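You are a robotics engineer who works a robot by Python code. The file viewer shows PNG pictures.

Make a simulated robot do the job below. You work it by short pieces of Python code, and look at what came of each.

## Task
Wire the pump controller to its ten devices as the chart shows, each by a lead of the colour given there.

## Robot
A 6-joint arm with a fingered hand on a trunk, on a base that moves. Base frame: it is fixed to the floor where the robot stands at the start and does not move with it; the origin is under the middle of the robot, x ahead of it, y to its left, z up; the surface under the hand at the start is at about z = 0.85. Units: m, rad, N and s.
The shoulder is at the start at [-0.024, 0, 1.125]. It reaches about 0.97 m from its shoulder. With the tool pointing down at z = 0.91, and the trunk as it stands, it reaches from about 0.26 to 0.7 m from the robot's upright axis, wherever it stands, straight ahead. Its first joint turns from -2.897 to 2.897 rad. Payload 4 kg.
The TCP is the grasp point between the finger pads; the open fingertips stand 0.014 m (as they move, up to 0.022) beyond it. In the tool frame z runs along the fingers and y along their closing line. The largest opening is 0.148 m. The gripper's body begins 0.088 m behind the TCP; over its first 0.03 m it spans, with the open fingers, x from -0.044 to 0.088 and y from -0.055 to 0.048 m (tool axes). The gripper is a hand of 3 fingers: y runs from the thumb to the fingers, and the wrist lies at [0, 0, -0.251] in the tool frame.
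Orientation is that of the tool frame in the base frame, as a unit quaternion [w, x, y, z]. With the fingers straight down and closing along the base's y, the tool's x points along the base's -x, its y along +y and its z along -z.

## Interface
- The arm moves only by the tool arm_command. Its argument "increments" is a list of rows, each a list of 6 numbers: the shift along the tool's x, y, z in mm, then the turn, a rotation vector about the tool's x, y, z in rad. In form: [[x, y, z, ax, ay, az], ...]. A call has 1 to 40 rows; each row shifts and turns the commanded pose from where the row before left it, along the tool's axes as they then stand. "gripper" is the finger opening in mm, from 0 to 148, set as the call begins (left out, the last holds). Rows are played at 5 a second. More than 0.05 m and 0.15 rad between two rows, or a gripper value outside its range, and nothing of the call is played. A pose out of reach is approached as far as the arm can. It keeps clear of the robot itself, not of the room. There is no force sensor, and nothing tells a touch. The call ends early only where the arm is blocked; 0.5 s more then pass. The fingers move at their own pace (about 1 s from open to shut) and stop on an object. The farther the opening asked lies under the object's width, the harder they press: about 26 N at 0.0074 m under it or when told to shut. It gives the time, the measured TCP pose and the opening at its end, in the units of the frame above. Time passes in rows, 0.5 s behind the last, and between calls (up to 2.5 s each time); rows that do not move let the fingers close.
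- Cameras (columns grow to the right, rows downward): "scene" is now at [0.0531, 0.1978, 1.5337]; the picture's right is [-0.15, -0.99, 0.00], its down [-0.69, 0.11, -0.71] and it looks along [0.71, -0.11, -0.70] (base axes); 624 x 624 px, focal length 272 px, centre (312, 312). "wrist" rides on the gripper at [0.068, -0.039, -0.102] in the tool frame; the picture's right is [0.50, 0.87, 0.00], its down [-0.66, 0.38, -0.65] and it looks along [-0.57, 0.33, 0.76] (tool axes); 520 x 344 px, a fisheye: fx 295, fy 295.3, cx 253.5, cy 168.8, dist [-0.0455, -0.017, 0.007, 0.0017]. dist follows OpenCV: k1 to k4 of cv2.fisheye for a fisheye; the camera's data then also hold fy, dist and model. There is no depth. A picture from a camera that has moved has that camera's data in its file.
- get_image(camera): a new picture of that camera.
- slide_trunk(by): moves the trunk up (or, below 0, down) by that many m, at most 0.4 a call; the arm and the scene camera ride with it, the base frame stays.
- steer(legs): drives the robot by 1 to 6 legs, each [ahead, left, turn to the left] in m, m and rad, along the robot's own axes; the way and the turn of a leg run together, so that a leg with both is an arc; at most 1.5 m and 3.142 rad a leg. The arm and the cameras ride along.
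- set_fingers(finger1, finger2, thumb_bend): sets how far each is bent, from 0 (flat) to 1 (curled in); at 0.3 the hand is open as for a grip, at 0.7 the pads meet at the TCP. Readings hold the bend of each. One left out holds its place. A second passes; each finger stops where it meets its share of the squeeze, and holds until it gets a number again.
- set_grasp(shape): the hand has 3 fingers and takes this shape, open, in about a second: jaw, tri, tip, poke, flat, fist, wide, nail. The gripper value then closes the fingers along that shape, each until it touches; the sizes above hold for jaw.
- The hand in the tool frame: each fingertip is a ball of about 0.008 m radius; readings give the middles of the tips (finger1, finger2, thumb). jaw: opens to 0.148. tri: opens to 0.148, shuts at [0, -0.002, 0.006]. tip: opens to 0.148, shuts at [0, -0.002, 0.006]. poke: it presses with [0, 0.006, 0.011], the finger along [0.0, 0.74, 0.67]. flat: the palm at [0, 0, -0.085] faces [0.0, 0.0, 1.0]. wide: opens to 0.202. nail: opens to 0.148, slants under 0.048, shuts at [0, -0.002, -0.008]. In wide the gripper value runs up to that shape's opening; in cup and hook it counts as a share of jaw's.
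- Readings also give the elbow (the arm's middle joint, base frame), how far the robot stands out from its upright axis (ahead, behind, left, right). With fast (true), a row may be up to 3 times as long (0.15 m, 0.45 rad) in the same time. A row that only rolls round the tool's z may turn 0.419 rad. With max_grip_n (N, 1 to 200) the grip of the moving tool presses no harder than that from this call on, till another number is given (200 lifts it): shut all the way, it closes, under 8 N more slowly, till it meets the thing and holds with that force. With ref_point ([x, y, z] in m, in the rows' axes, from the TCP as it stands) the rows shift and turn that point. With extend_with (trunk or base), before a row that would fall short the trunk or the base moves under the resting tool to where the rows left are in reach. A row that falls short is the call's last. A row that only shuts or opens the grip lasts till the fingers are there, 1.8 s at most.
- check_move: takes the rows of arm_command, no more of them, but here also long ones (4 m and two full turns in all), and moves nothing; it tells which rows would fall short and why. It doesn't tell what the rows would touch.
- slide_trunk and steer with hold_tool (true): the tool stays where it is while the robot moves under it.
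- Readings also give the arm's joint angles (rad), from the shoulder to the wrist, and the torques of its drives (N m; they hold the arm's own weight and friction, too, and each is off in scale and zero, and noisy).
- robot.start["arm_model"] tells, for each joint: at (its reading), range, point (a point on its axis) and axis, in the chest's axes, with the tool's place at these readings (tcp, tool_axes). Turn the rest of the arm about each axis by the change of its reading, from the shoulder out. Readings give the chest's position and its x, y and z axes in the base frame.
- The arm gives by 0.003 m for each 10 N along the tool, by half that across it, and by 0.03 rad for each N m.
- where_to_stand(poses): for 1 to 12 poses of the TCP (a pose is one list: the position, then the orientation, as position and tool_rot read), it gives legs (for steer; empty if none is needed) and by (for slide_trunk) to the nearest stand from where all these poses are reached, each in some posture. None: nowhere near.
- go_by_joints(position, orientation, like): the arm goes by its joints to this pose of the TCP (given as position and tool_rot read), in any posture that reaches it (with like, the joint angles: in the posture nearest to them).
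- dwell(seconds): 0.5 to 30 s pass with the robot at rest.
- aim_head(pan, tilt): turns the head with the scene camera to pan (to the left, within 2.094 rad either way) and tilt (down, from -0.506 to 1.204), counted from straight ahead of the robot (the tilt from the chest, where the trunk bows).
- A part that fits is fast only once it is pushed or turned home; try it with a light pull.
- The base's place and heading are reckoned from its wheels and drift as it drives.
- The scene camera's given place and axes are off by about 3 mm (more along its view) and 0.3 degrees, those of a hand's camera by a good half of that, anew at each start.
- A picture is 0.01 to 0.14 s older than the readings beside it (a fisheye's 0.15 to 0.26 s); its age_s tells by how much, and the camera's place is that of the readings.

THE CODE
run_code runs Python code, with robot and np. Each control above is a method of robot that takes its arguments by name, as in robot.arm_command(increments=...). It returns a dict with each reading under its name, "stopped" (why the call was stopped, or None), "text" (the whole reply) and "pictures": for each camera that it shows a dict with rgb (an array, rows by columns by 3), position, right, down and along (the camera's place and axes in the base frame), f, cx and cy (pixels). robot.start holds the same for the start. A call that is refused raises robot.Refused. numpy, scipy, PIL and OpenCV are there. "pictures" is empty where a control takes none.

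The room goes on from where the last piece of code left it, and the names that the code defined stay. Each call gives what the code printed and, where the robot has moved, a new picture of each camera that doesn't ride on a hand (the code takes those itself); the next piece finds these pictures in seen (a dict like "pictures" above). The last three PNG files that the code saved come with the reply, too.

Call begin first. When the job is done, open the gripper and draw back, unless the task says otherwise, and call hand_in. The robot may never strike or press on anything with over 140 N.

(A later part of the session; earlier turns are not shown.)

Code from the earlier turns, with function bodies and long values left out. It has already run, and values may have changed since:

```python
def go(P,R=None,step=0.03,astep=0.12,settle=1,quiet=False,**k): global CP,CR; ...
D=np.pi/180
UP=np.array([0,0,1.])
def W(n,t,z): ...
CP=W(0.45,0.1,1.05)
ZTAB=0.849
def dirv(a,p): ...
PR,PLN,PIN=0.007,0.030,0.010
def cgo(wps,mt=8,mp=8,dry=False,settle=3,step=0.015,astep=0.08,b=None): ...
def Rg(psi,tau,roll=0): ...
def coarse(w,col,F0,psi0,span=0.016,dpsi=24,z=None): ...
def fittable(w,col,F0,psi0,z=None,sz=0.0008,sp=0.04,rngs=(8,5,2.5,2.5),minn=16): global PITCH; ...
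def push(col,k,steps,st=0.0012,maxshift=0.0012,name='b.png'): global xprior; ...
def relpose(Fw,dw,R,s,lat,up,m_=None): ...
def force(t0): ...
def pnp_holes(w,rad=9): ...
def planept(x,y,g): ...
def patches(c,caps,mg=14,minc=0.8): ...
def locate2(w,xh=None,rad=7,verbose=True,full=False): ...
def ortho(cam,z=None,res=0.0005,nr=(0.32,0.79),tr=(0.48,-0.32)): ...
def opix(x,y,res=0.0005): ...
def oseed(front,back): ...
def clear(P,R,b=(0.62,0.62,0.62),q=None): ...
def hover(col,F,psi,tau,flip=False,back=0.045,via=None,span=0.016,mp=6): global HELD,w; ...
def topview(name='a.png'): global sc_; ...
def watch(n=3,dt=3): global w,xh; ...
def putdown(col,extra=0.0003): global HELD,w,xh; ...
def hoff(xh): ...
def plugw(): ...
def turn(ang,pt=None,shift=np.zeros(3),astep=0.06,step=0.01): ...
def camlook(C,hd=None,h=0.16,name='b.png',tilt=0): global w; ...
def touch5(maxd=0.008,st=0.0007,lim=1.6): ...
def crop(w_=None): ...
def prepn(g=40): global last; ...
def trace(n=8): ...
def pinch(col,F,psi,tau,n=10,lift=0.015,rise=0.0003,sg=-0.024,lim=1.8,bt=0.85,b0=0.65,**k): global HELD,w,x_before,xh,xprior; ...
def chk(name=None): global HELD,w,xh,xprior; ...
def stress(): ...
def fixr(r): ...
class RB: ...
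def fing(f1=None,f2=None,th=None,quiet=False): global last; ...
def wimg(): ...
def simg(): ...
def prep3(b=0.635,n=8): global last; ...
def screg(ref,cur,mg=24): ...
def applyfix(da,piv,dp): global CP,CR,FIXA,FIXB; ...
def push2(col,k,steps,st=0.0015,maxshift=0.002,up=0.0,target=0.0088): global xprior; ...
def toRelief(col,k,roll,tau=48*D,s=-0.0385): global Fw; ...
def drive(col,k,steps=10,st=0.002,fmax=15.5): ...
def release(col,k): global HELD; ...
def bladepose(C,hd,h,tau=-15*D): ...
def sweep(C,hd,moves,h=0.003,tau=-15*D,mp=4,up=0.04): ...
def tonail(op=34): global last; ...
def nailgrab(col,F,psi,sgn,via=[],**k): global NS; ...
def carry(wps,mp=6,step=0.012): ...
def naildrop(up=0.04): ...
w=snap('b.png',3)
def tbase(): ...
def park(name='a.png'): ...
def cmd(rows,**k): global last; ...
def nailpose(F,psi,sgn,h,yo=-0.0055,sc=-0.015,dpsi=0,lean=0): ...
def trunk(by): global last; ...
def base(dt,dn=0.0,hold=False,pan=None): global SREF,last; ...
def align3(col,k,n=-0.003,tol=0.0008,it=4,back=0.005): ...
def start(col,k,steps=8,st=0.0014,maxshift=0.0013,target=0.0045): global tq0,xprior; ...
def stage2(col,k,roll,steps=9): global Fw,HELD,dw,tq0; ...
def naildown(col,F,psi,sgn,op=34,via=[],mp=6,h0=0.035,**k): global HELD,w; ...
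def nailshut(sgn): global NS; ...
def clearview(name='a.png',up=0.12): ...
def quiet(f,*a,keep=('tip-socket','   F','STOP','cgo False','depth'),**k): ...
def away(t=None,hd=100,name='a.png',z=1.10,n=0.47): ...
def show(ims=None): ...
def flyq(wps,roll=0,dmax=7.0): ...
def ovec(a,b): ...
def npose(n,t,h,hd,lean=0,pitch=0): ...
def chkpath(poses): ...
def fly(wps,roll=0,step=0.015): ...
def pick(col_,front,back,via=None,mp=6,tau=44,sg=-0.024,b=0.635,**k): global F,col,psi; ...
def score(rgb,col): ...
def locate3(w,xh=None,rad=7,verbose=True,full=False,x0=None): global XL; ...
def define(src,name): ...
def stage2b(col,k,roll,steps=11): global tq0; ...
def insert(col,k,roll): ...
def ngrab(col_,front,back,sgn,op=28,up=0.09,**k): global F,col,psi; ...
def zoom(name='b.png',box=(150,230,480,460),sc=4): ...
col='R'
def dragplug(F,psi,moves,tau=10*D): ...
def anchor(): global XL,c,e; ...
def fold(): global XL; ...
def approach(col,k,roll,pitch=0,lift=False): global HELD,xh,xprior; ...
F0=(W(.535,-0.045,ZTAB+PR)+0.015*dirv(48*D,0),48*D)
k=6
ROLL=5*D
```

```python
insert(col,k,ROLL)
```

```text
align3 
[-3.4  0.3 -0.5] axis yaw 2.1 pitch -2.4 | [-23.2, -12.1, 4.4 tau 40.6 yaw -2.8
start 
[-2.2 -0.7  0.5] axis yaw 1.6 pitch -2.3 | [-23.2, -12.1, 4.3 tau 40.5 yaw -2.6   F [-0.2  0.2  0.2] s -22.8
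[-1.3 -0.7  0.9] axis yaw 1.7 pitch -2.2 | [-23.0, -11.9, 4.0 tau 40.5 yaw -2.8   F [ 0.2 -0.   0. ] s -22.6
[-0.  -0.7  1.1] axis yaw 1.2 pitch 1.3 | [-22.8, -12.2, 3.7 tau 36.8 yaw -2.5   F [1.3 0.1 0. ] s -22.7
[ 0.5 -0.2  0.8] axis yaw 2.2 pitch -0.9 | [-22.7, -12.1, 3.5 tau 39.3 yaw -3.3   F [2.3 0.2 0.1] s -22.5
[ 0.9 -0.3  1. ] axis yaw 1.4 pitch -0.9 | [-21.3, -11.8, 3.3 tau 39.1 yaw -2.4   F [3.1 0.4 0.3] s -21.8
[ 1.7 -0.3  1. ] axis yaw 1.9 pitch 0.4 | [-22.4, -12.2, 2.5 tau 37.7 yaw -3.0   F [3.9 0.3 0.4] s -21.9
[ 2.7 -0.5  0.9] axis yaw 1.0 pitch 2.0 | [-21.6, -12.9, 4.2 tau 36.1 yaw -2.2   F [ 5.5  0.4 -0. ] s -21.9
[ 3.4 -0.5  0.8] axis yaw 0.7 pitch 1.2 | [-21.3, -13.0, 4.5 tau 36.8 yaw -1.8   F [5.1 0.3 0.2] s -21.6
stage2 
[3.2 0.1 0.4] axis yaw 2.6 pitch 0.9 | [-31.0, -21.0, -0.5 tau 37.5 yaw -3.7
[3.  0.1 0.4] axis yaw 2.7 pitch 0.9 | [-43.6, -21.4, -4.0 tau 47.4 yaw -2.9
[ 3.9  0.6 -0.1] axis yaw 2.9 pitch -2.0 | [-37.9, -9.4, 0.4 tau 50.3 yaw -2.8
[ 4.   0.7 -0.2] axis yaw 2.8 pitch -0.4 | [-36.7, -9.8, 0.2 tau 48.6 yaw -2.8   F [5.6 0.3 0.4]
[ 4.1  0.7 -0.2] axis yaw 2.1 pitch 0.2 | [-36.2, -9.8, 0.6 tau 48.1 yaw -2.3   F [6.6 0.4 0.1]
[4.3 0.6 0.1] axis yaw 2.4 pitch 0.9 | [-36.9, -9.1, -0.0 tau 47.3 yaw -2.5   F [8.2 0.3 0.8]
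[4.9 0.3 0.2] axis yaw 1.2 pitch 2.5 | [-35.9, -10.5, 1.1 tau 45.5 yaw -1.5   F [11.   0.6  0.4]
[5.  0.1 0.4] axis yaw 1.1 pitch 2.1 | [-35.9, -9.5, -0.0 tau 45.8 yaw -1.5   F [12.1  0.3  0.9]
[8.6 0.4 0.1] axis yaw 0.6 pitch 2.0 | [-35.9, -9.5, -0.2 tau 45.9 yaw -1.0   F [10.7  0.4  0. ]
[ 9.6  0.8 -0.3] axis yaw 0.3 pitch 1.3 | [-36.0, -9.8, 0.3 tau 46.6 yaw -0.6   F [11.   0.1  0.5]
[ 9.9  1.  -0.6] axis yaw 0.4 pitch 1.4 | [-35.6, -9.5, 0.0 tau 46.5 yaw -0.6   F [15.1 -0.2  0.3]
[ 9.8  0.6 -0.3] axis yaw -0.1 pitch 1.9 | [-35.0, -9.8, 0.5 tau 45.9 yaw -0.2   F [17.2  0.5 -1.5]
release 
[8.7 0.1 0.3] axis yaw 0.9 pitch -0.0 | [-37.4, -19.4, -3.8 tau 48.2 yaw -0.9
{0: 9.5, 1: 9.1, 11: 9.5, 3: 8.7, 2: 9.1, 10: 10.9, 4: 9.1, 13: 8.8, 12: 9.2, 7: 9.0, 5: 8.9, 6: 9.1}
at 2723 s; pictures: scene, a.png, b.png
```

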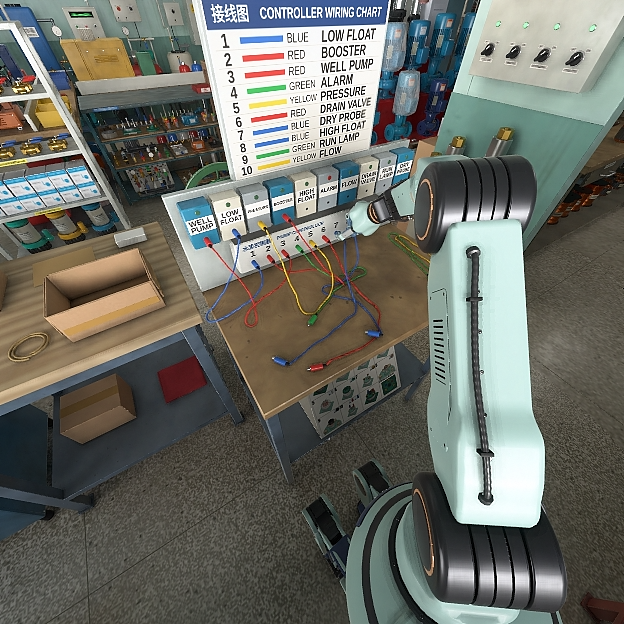

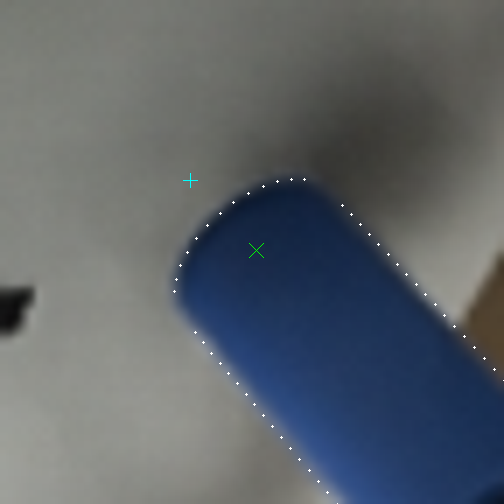

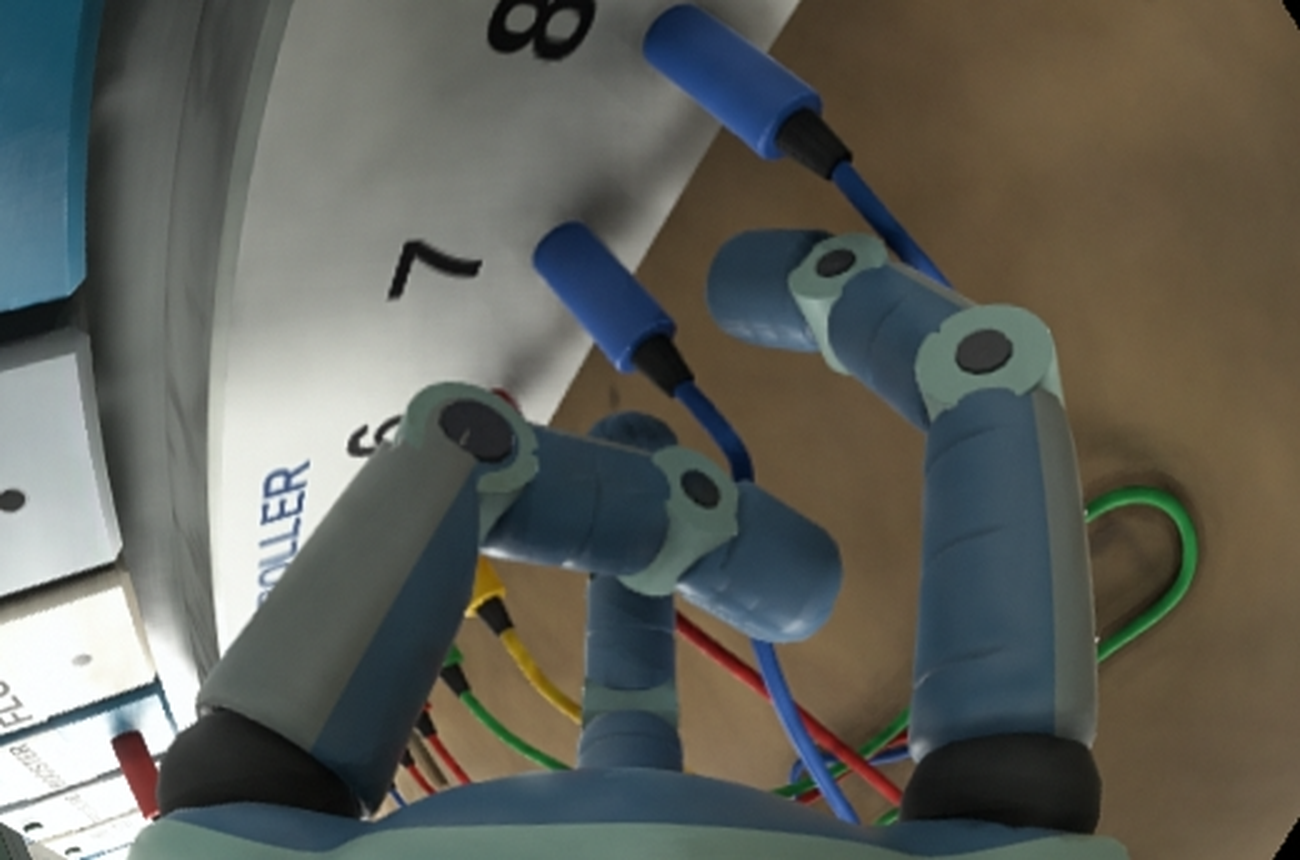

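```python
away(0.36,hd=110,name='c.png')
base(-0.22,pan=-0.45)
topview('a.png')
```

```text
cgo True 19 rows dip 0 err 0.0000 jump 0.10 table 124.6 tip panel 41.6 tip-plug6 j6 0.65..1.41 qend [0.11 0.09 0.   1.57 0.36 1.41 1.24]
at ntz [0.4699 0.359  1.0987] err [ 0.1 -1.  -1.3] [-0.3 -2.5  2.6] j [0.108, 0.082, 0.0, 1.583, 0.363, 1.398, 1.232]
[0.0186, 0.108, 0.17] [] None
resync [0.4309 0.2296 1.0981] [-0.2  0.4  1.1]
screg 77 panel 23 x [ 0.1 -1.3  1.9 -0.6  1.1 -0.4] res med 0.46
tbase 0.100 nbase -0.024
at 2732 s; pictures: scene, c.png, a.png
```

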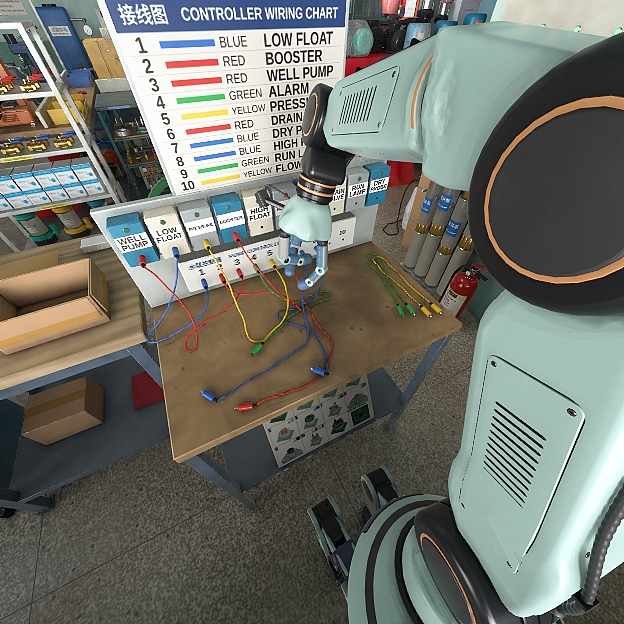

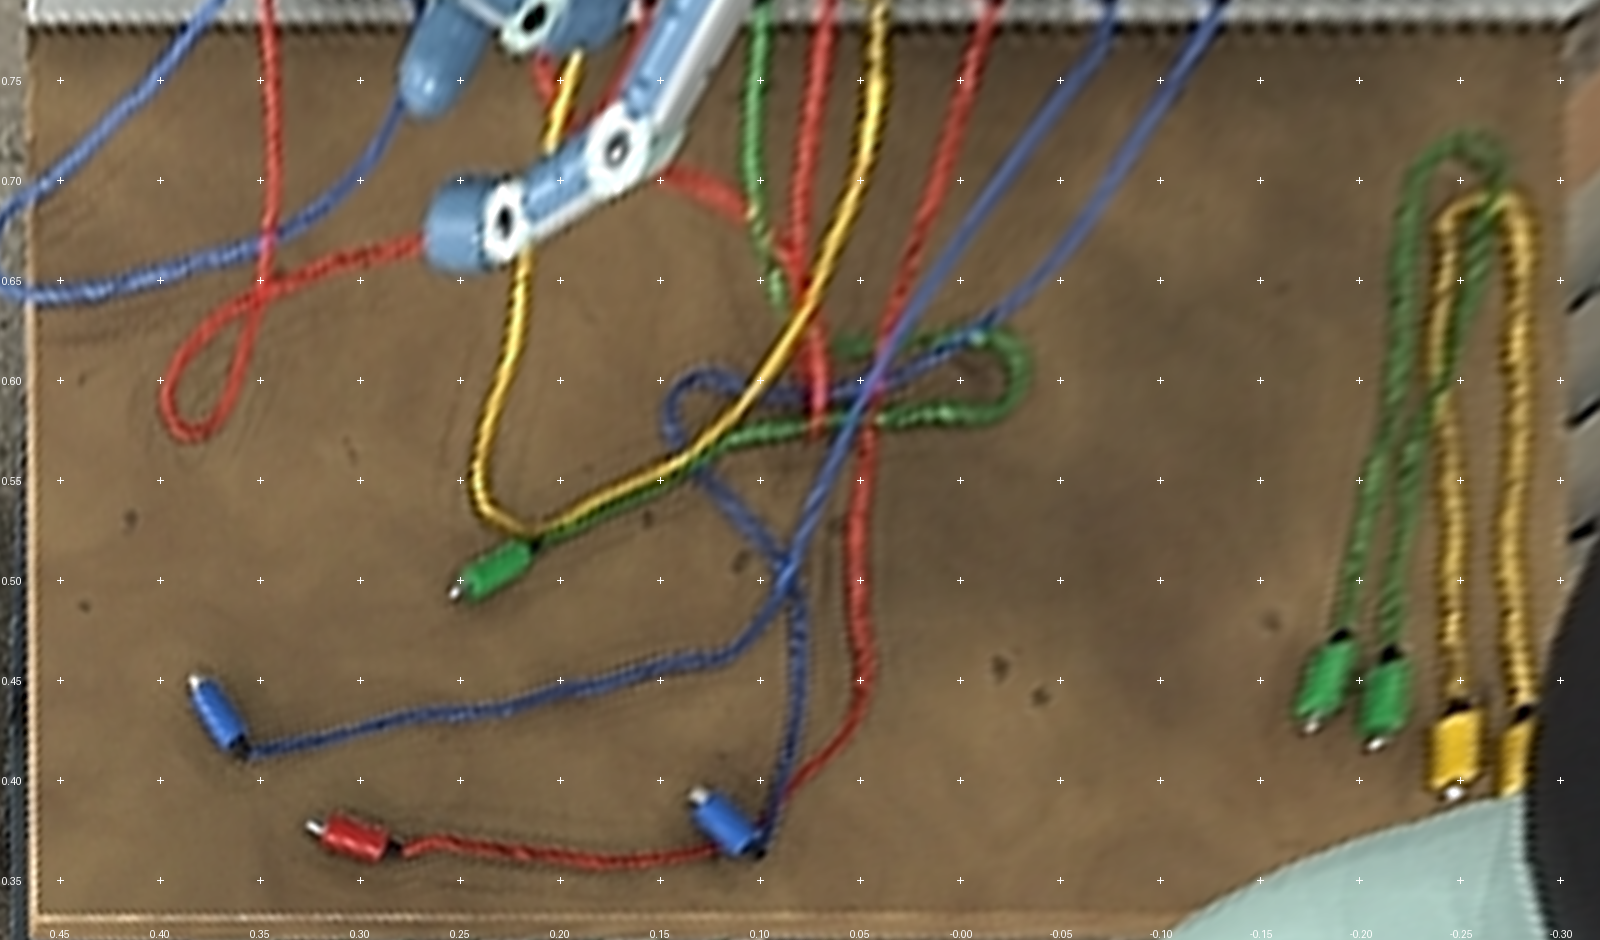

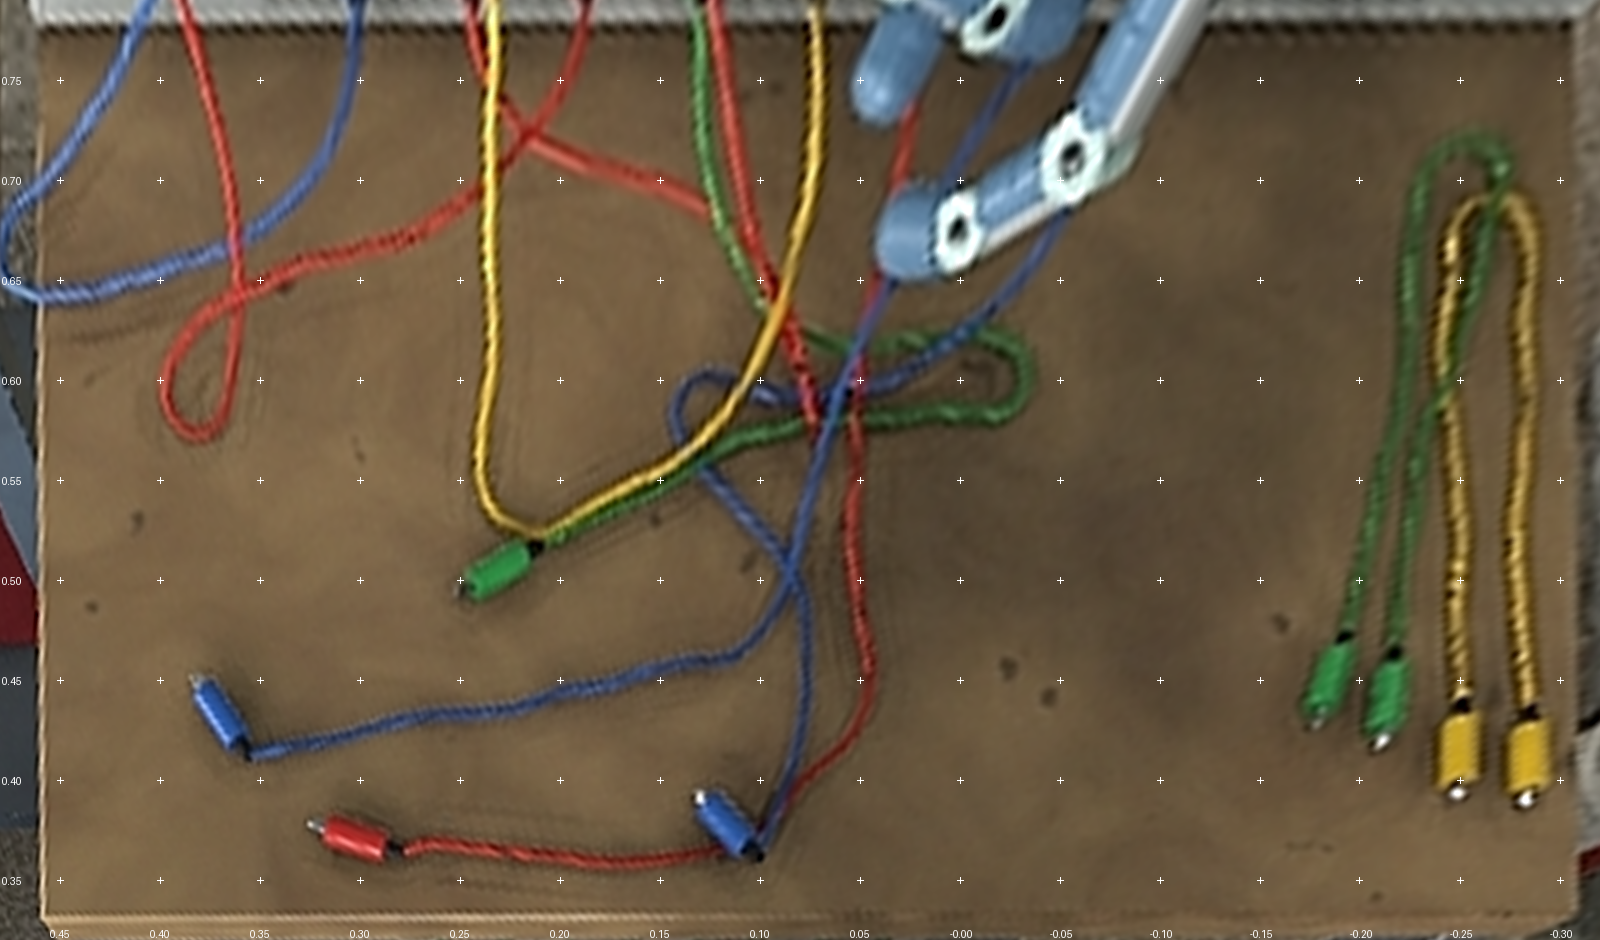

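```python
fing(0.70,0.70,None)
cgo([(W(0.44,-0.05,1.02),Rg(101*D,0))],step=0.03,astep=0.12,settle=0)
camlook(W(0.44,-0.21,ZTAB),h=0.17)
PL={}
for nm,cc,a,b in [('G2a','G',(1318,714),(1338,650)),('G2b','G',(1383,732),(1392,664))]:
    F,psi=oseed(a,b);F,psi=coarse(w,cc,F,psi,span=0.008);F,psi,im=fittable(w,cc,F,psi);PL[nm]=(F,psi)
```

```text
bend [0.69, 0.69, 1.0] [[7.9, 3.9, 7.7], [-8.1, 4.3, 6.4], [-0.1, 27.7, -38.3]] 
cgo True 7 rows dip 0 err 0.0000 jump 0.05 table 154.3 tip panel 175.0 cam j6 1.11..1.37 qend [0.37 0.09 0.   1.77 0.07 1.11 1.18]
at ntz [ 0.4377 -0.0519  1.0198] err [-1.9 -2.3 -0.2] [ 1.8  2.2 -0.2] j [0.374, 0.089, 0.0, 1.775, 0.075, 1.11, 1.175]
cgo True 8 rows dip 0 err 0.0000 jump 0.05 table 52.0 tip panel 199.7 cam j6 0.94..1.08 qend [0.68 0.4  0.   1.67 0.14 0.94 0.81]
at ntz [ 0.4227 -0.2186  0.9163] err [-1.8 -2.2 -0.1] [-5.5 -4.7  1.4] j [0.682, 0.393, 0.0, 1.67, 0.14, 0.937, 0.81]
coarse 1.00 moved 0.7 mm
fit ntz [ 0.4361 -0.1799  0.855 ] psi 172.6 pitch 2.5 {0: (48, 0.14), 1: (13, -0.05), 3: (9, -0.02)}
coarse 1.00 moved 0.7 mm
fit ntz [ 0.4271 -0.212   0.8552] psi -176.8 pitch 1.5 {0: (48, 0.19), 1: (13, -0.09), 3: (9, 0.1), 4: (6, 0.49)}
at 2738 s; pictures: scene, b.png
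```

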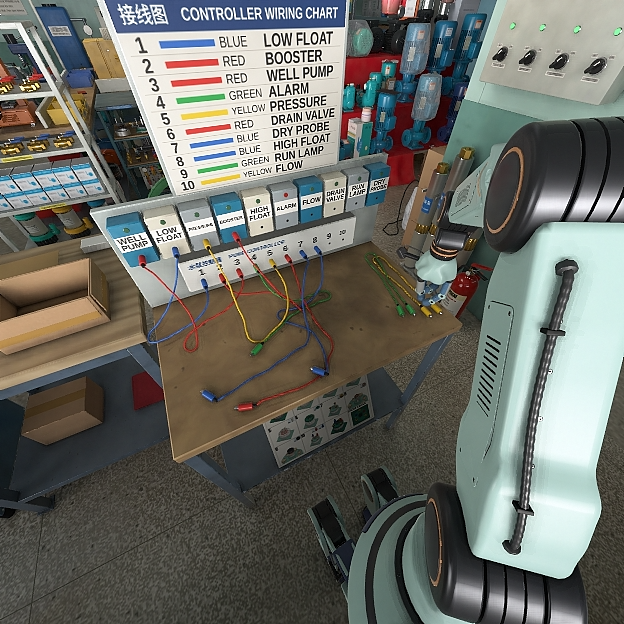

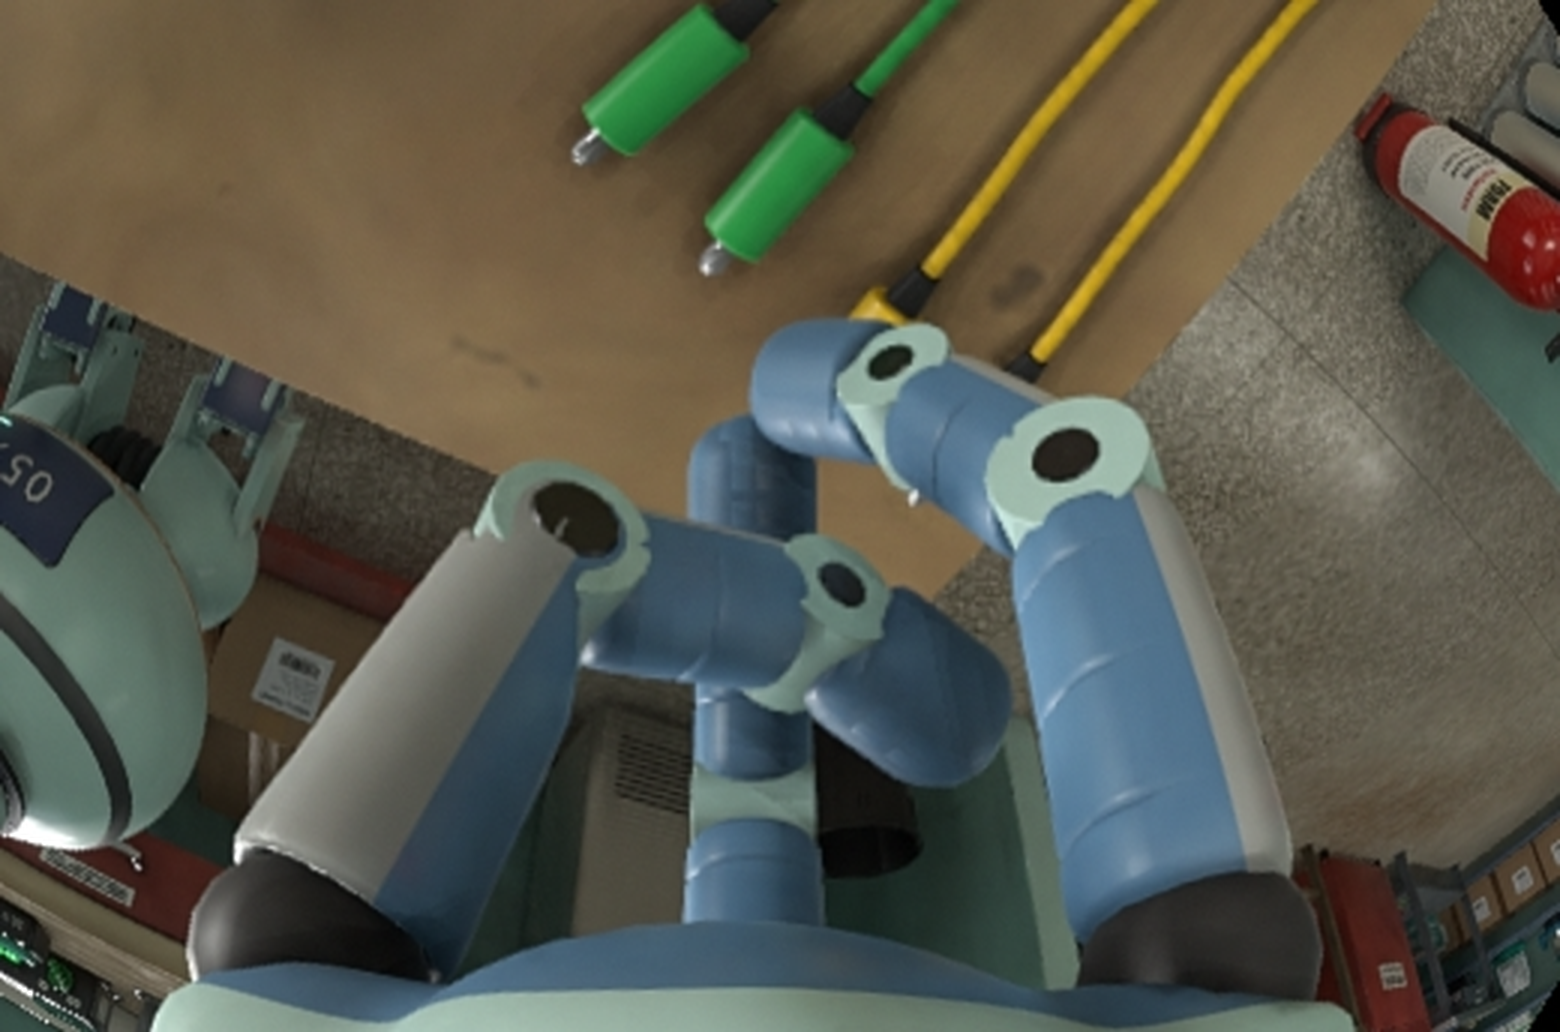

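```python
C=W(0.434,-0.1965,0);hd=88*D
cgo([bladepose(C,hd,0.06)],step=0.02,settle=1)
sweep(C,hd,[W(0.002,0.02,0),W(0.008,0.045,0)])
camlook(W(0.43,-0.17,ZTAB),h=0.17)
F,psi=PL['G2a'];F=F+W(0.005,0.045,0)
F,psi=coarse(w,'G',F,psi-15*D,span=0.016);F,psi,im=fittable(w,'G',F,psi);PL['G2a']=(F,psi)
```

```text
cgo True 5 rows dip 0 err 0.0000 jump 0.14 table 53.9 tip panel 183.6 cam-plug7 j6 0.84..0.91 qend [ 0.5   0.32  0.    1.77 -0.22  0.84  1.46]
at ntz [ 0.4332 -0.1936  0.9241] err [-1.6 -2.7 -0.2] [-5.  -4.4 -1.4] j [0.501, 0.318, 0.0, 1.773, -0.227, 0.833, 1.464]
cgo True 3 rows dip 0 err 0.0000 jump 0.03 table 23.2 tip panel 170.8 cam-plug7 j6 0.75..0.81 qend [ 0.49  0.38  0.    1.8  -0.25  0.75  1.5 ]
at ntz [ 0.4347 -0.1924  0.8856] err [-0.3 -1.3 -0.7] [-5.  -4.4 -1.4] j [0.492, 0.379, 0.0, 1.798, -0.25, 0.749, 1.503]
down [ 0.3 -0.4 -0.4]
swept [ 0.2  0.1 -0.9]
cgo True 6 rows dip 0.75 err 0.0000 jump 0.21 table 45.6 tip panel 167.0 cam-plug7 j6 0.82..0.89 qend [0.63 0.32 0.   1.79 0.14 0.89 0.86]
at ntz [ 0.4145 -0.1782  0.9167] err [-0.1 -1.4  0.3] [-5.7 -2.7  5.4] j [0.627, 0.316, 0.0, 1.794, 0.136, 0.883, 0.86]
coarse 0.79 moved 7.0 mm
fit ntz [ 0.4473 -0.1419  0.8557] psi 160.2 pitch -0.5 {0: (27, 0.04), 1: (13, -0.01)}
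at 2751 s; pictures: scene, b.png
```

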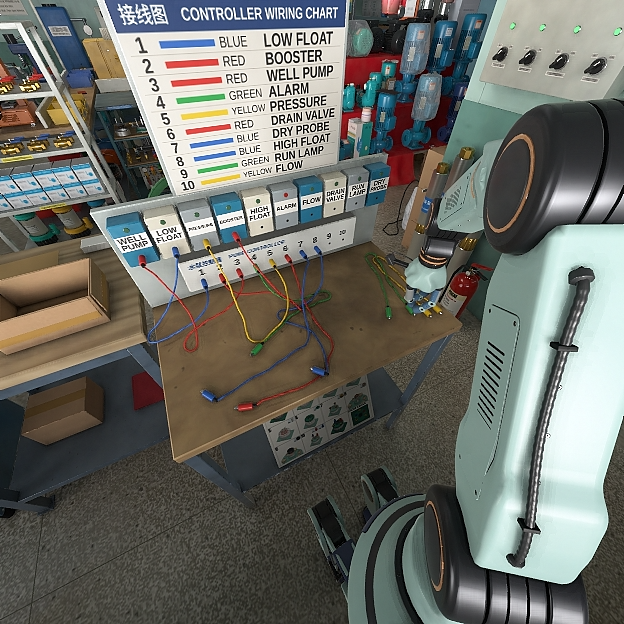

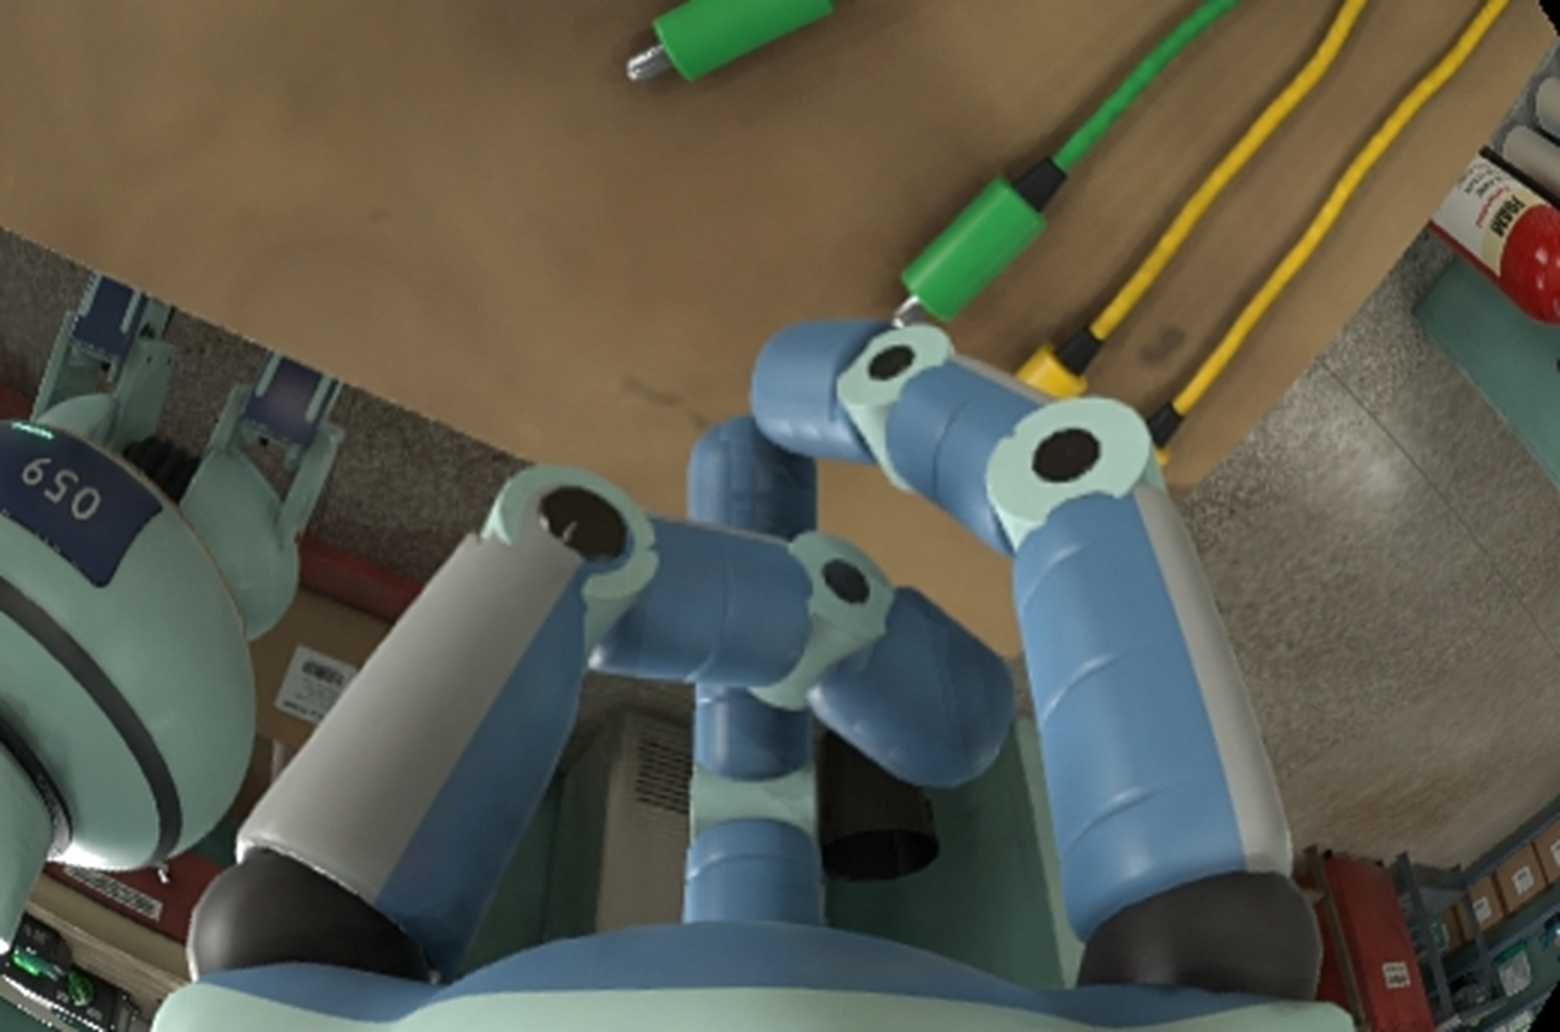

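```python
go(CP+0.04*UP,step=0.02,settle=0,quiet=True)
tonail(28)
ngrab('G',PL['G2a'],None,+1)
carry([(.47,-.15,0.06,158),(.50,-.15,0.22,140)])
trunk(0.10)
path=[(.50,-.16,0.42,110,10),(.48,-.17,0.56,80,22),(.47,-.15,0.66,50,30),(.46,-.02,0.66,25,30)]
chkpath([npose(*p) for p in path])
topview('a.png')
```

```text
[ 0.4473 -0.1419  0.8557] 160.24537610890874
naildown 
fit ntz [ 0.4489 -0.1403  0.8544] psi 160.5 pitch 1.9 {0: (48, 0.14), 1: (6, 0.0), 2: (9, 0.16), 4: (3, 2.07)}
fit ntz [ 0.4485 -0.1395  0.8539] psi 159.1 pitch -1.3 {0: (40, 0.17), 1: (6, 0.01), 2: (5, 0.96), 4: (4, 0.33)}
touch after 5.6 mm [ 2.41  1.13 -0.12] z 0.8498
   2773.2 [0.74, 0.74, 0.58] [[7.2, 6.8, -11.3], [-8.0, 6.6, -10.9], [0.2, -17.2, -9.1]] [0.88, -18.89, 0.17, -6.27, 0.05, 0.1, -0.01]
gap 0.0142
cgo True 18 rows dip 0 err 0.0000 jump 0.04 table 25.1 dip panel 166.0 wrist j6 0.84..1.37 qend [ 0.51  0.33  0.    1.28  0.09  1.37 -1.2 ]
at ntz [ 0.5018 -0.1489  1.0715] err [-1.  -1.6  0.5] [-0.7 -1.9 -4.4] j [0.511, 0.325, 0.0, 1.281, 0.091, 1.375, -1.192]
[-0.291, 0.026] [-0.027158089075080816, 0.09642543807167547, 1.1461000000000003] [] [-1.4  0.2  1.3]
resync [ 0.5224 -0.0453  1.0715] [-0.  -0.2 -0.3]
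every row is in reach
fingertips at the last pose, as now bent (base frame): [[0.453, 0.057, 1.525], [0.441, 0.051, 1.518], [0.44, 0.076, 1.517]]
at 2780 s; pictures: scene, b.png, a.png
```

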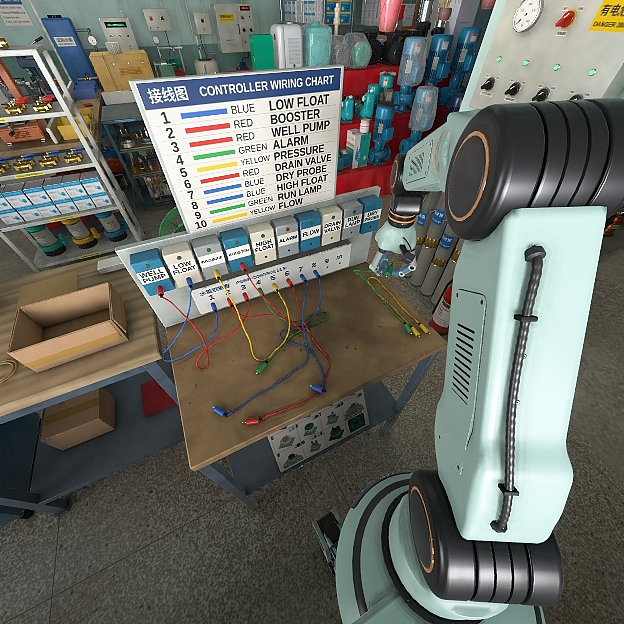

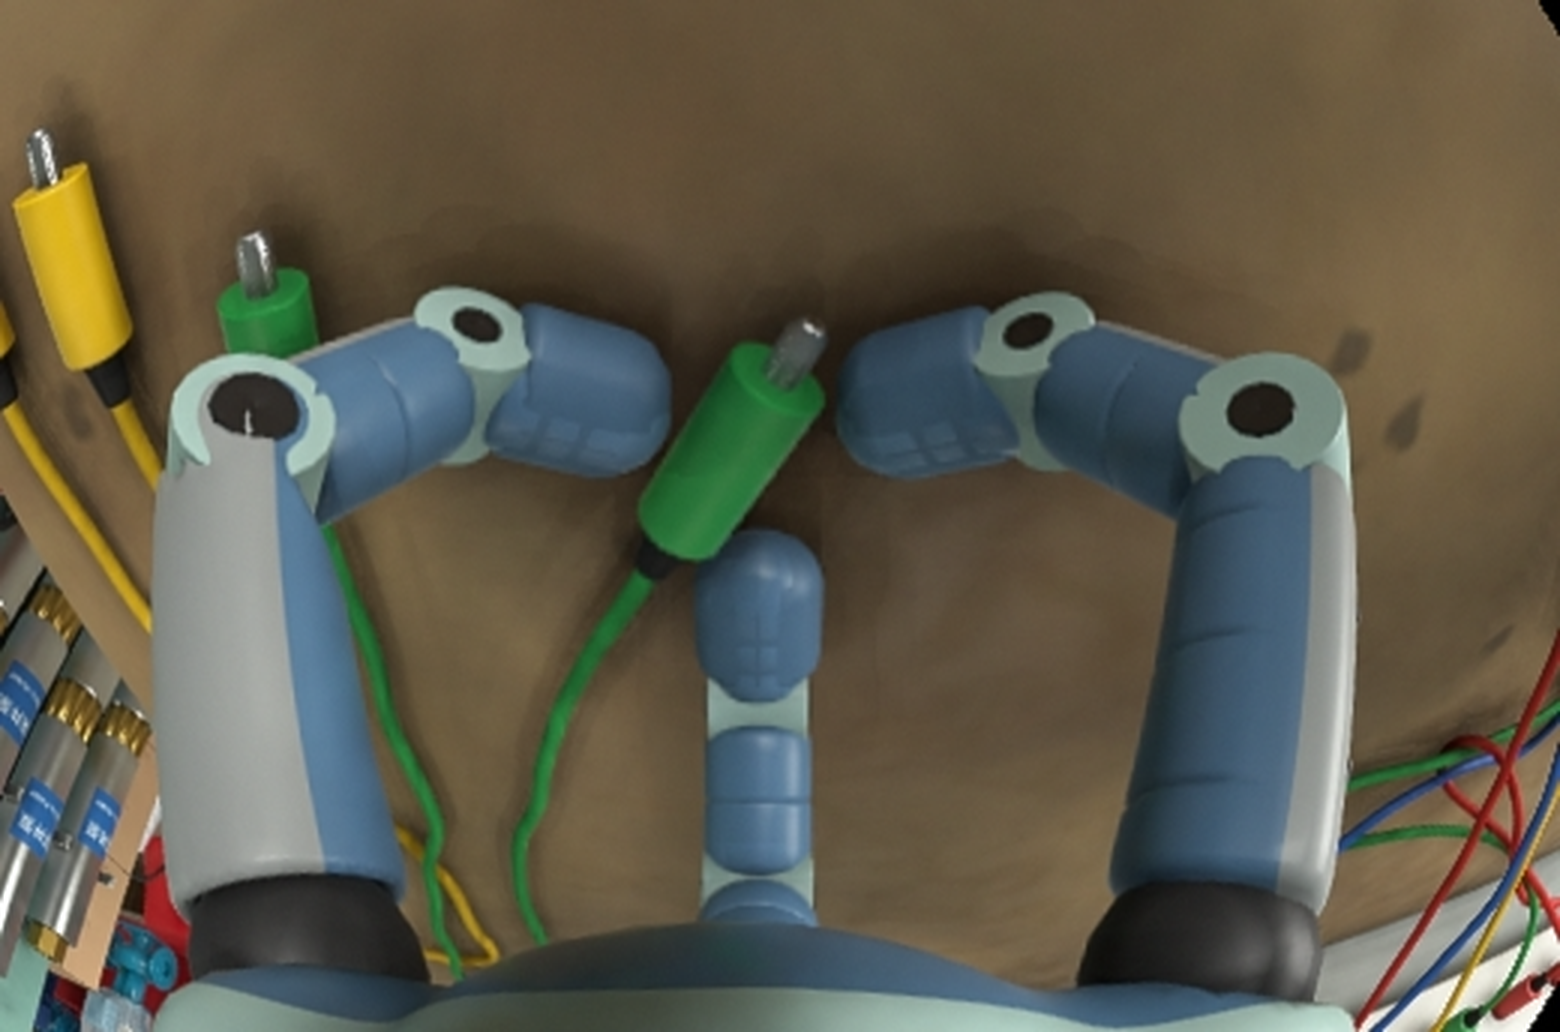

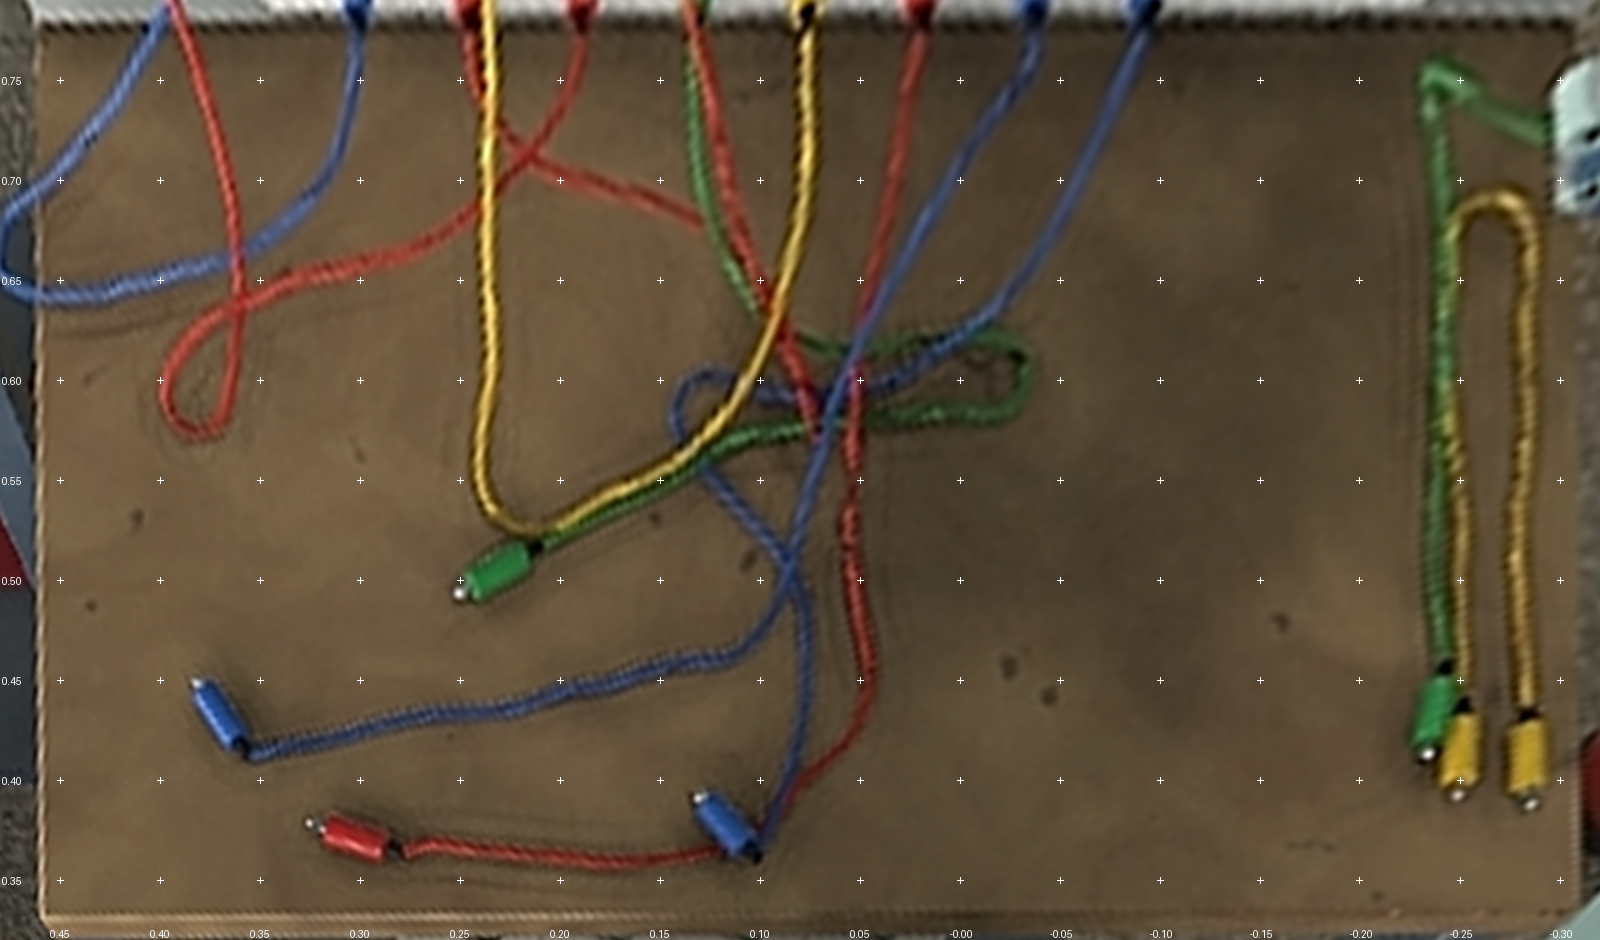

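```python
path=[(.50,-.12,0.32,155,0),(.49,-.10,0.45,160,10),(.48,-.12,0.56,160,20),(.47,-.13,0.66,150,30)]
chkpath([npose(*p) for p in path])
carry(path[:2]);topview('b.png')
carry(path[2:]);topview('a.png')
```

```text
every row is in reach
fingertips at the last pose, as now bent (base frame): [[0.472, -0.029, 1.522], [0.483, -0.037, 1.527], [0.468, -0.053, 1.515]]
cgo True 21 rows dip 0 err 0.0000 jump 0.03 table 230.0 dip panel 166.3 wrist j6 1.11..1.46 qend [ 0.48  0.13  0.    1.3   0.13  1.46 -1.5 ]
at ntz [ 0.491  -0.0968  1.302 ] err [-1.  -0.4  0.6] [-4.  -0.4  2.8] j [0.476, 0.127, 0.0, 1.3, 0.131, 1.456, -1.501]
cgo True 19 rows dip 0 err 0.0000 jump 0.06 table 456.3 dip panel 192.9 pip j6 1.47..1.79 qend [ 0.72  0.2   0.    0.63  0.42  1.79 -1.37]
at ntz [ 0.4714 -0.1254  1.5132] err [-1.2  1.4  0.9] [2.  2.2 0.7] j [0.721, 0.182, 0.0, 0.668, 0.415, 1.772, -1.381]
at 2790 s; pictures: scene, b.png, a.png
```

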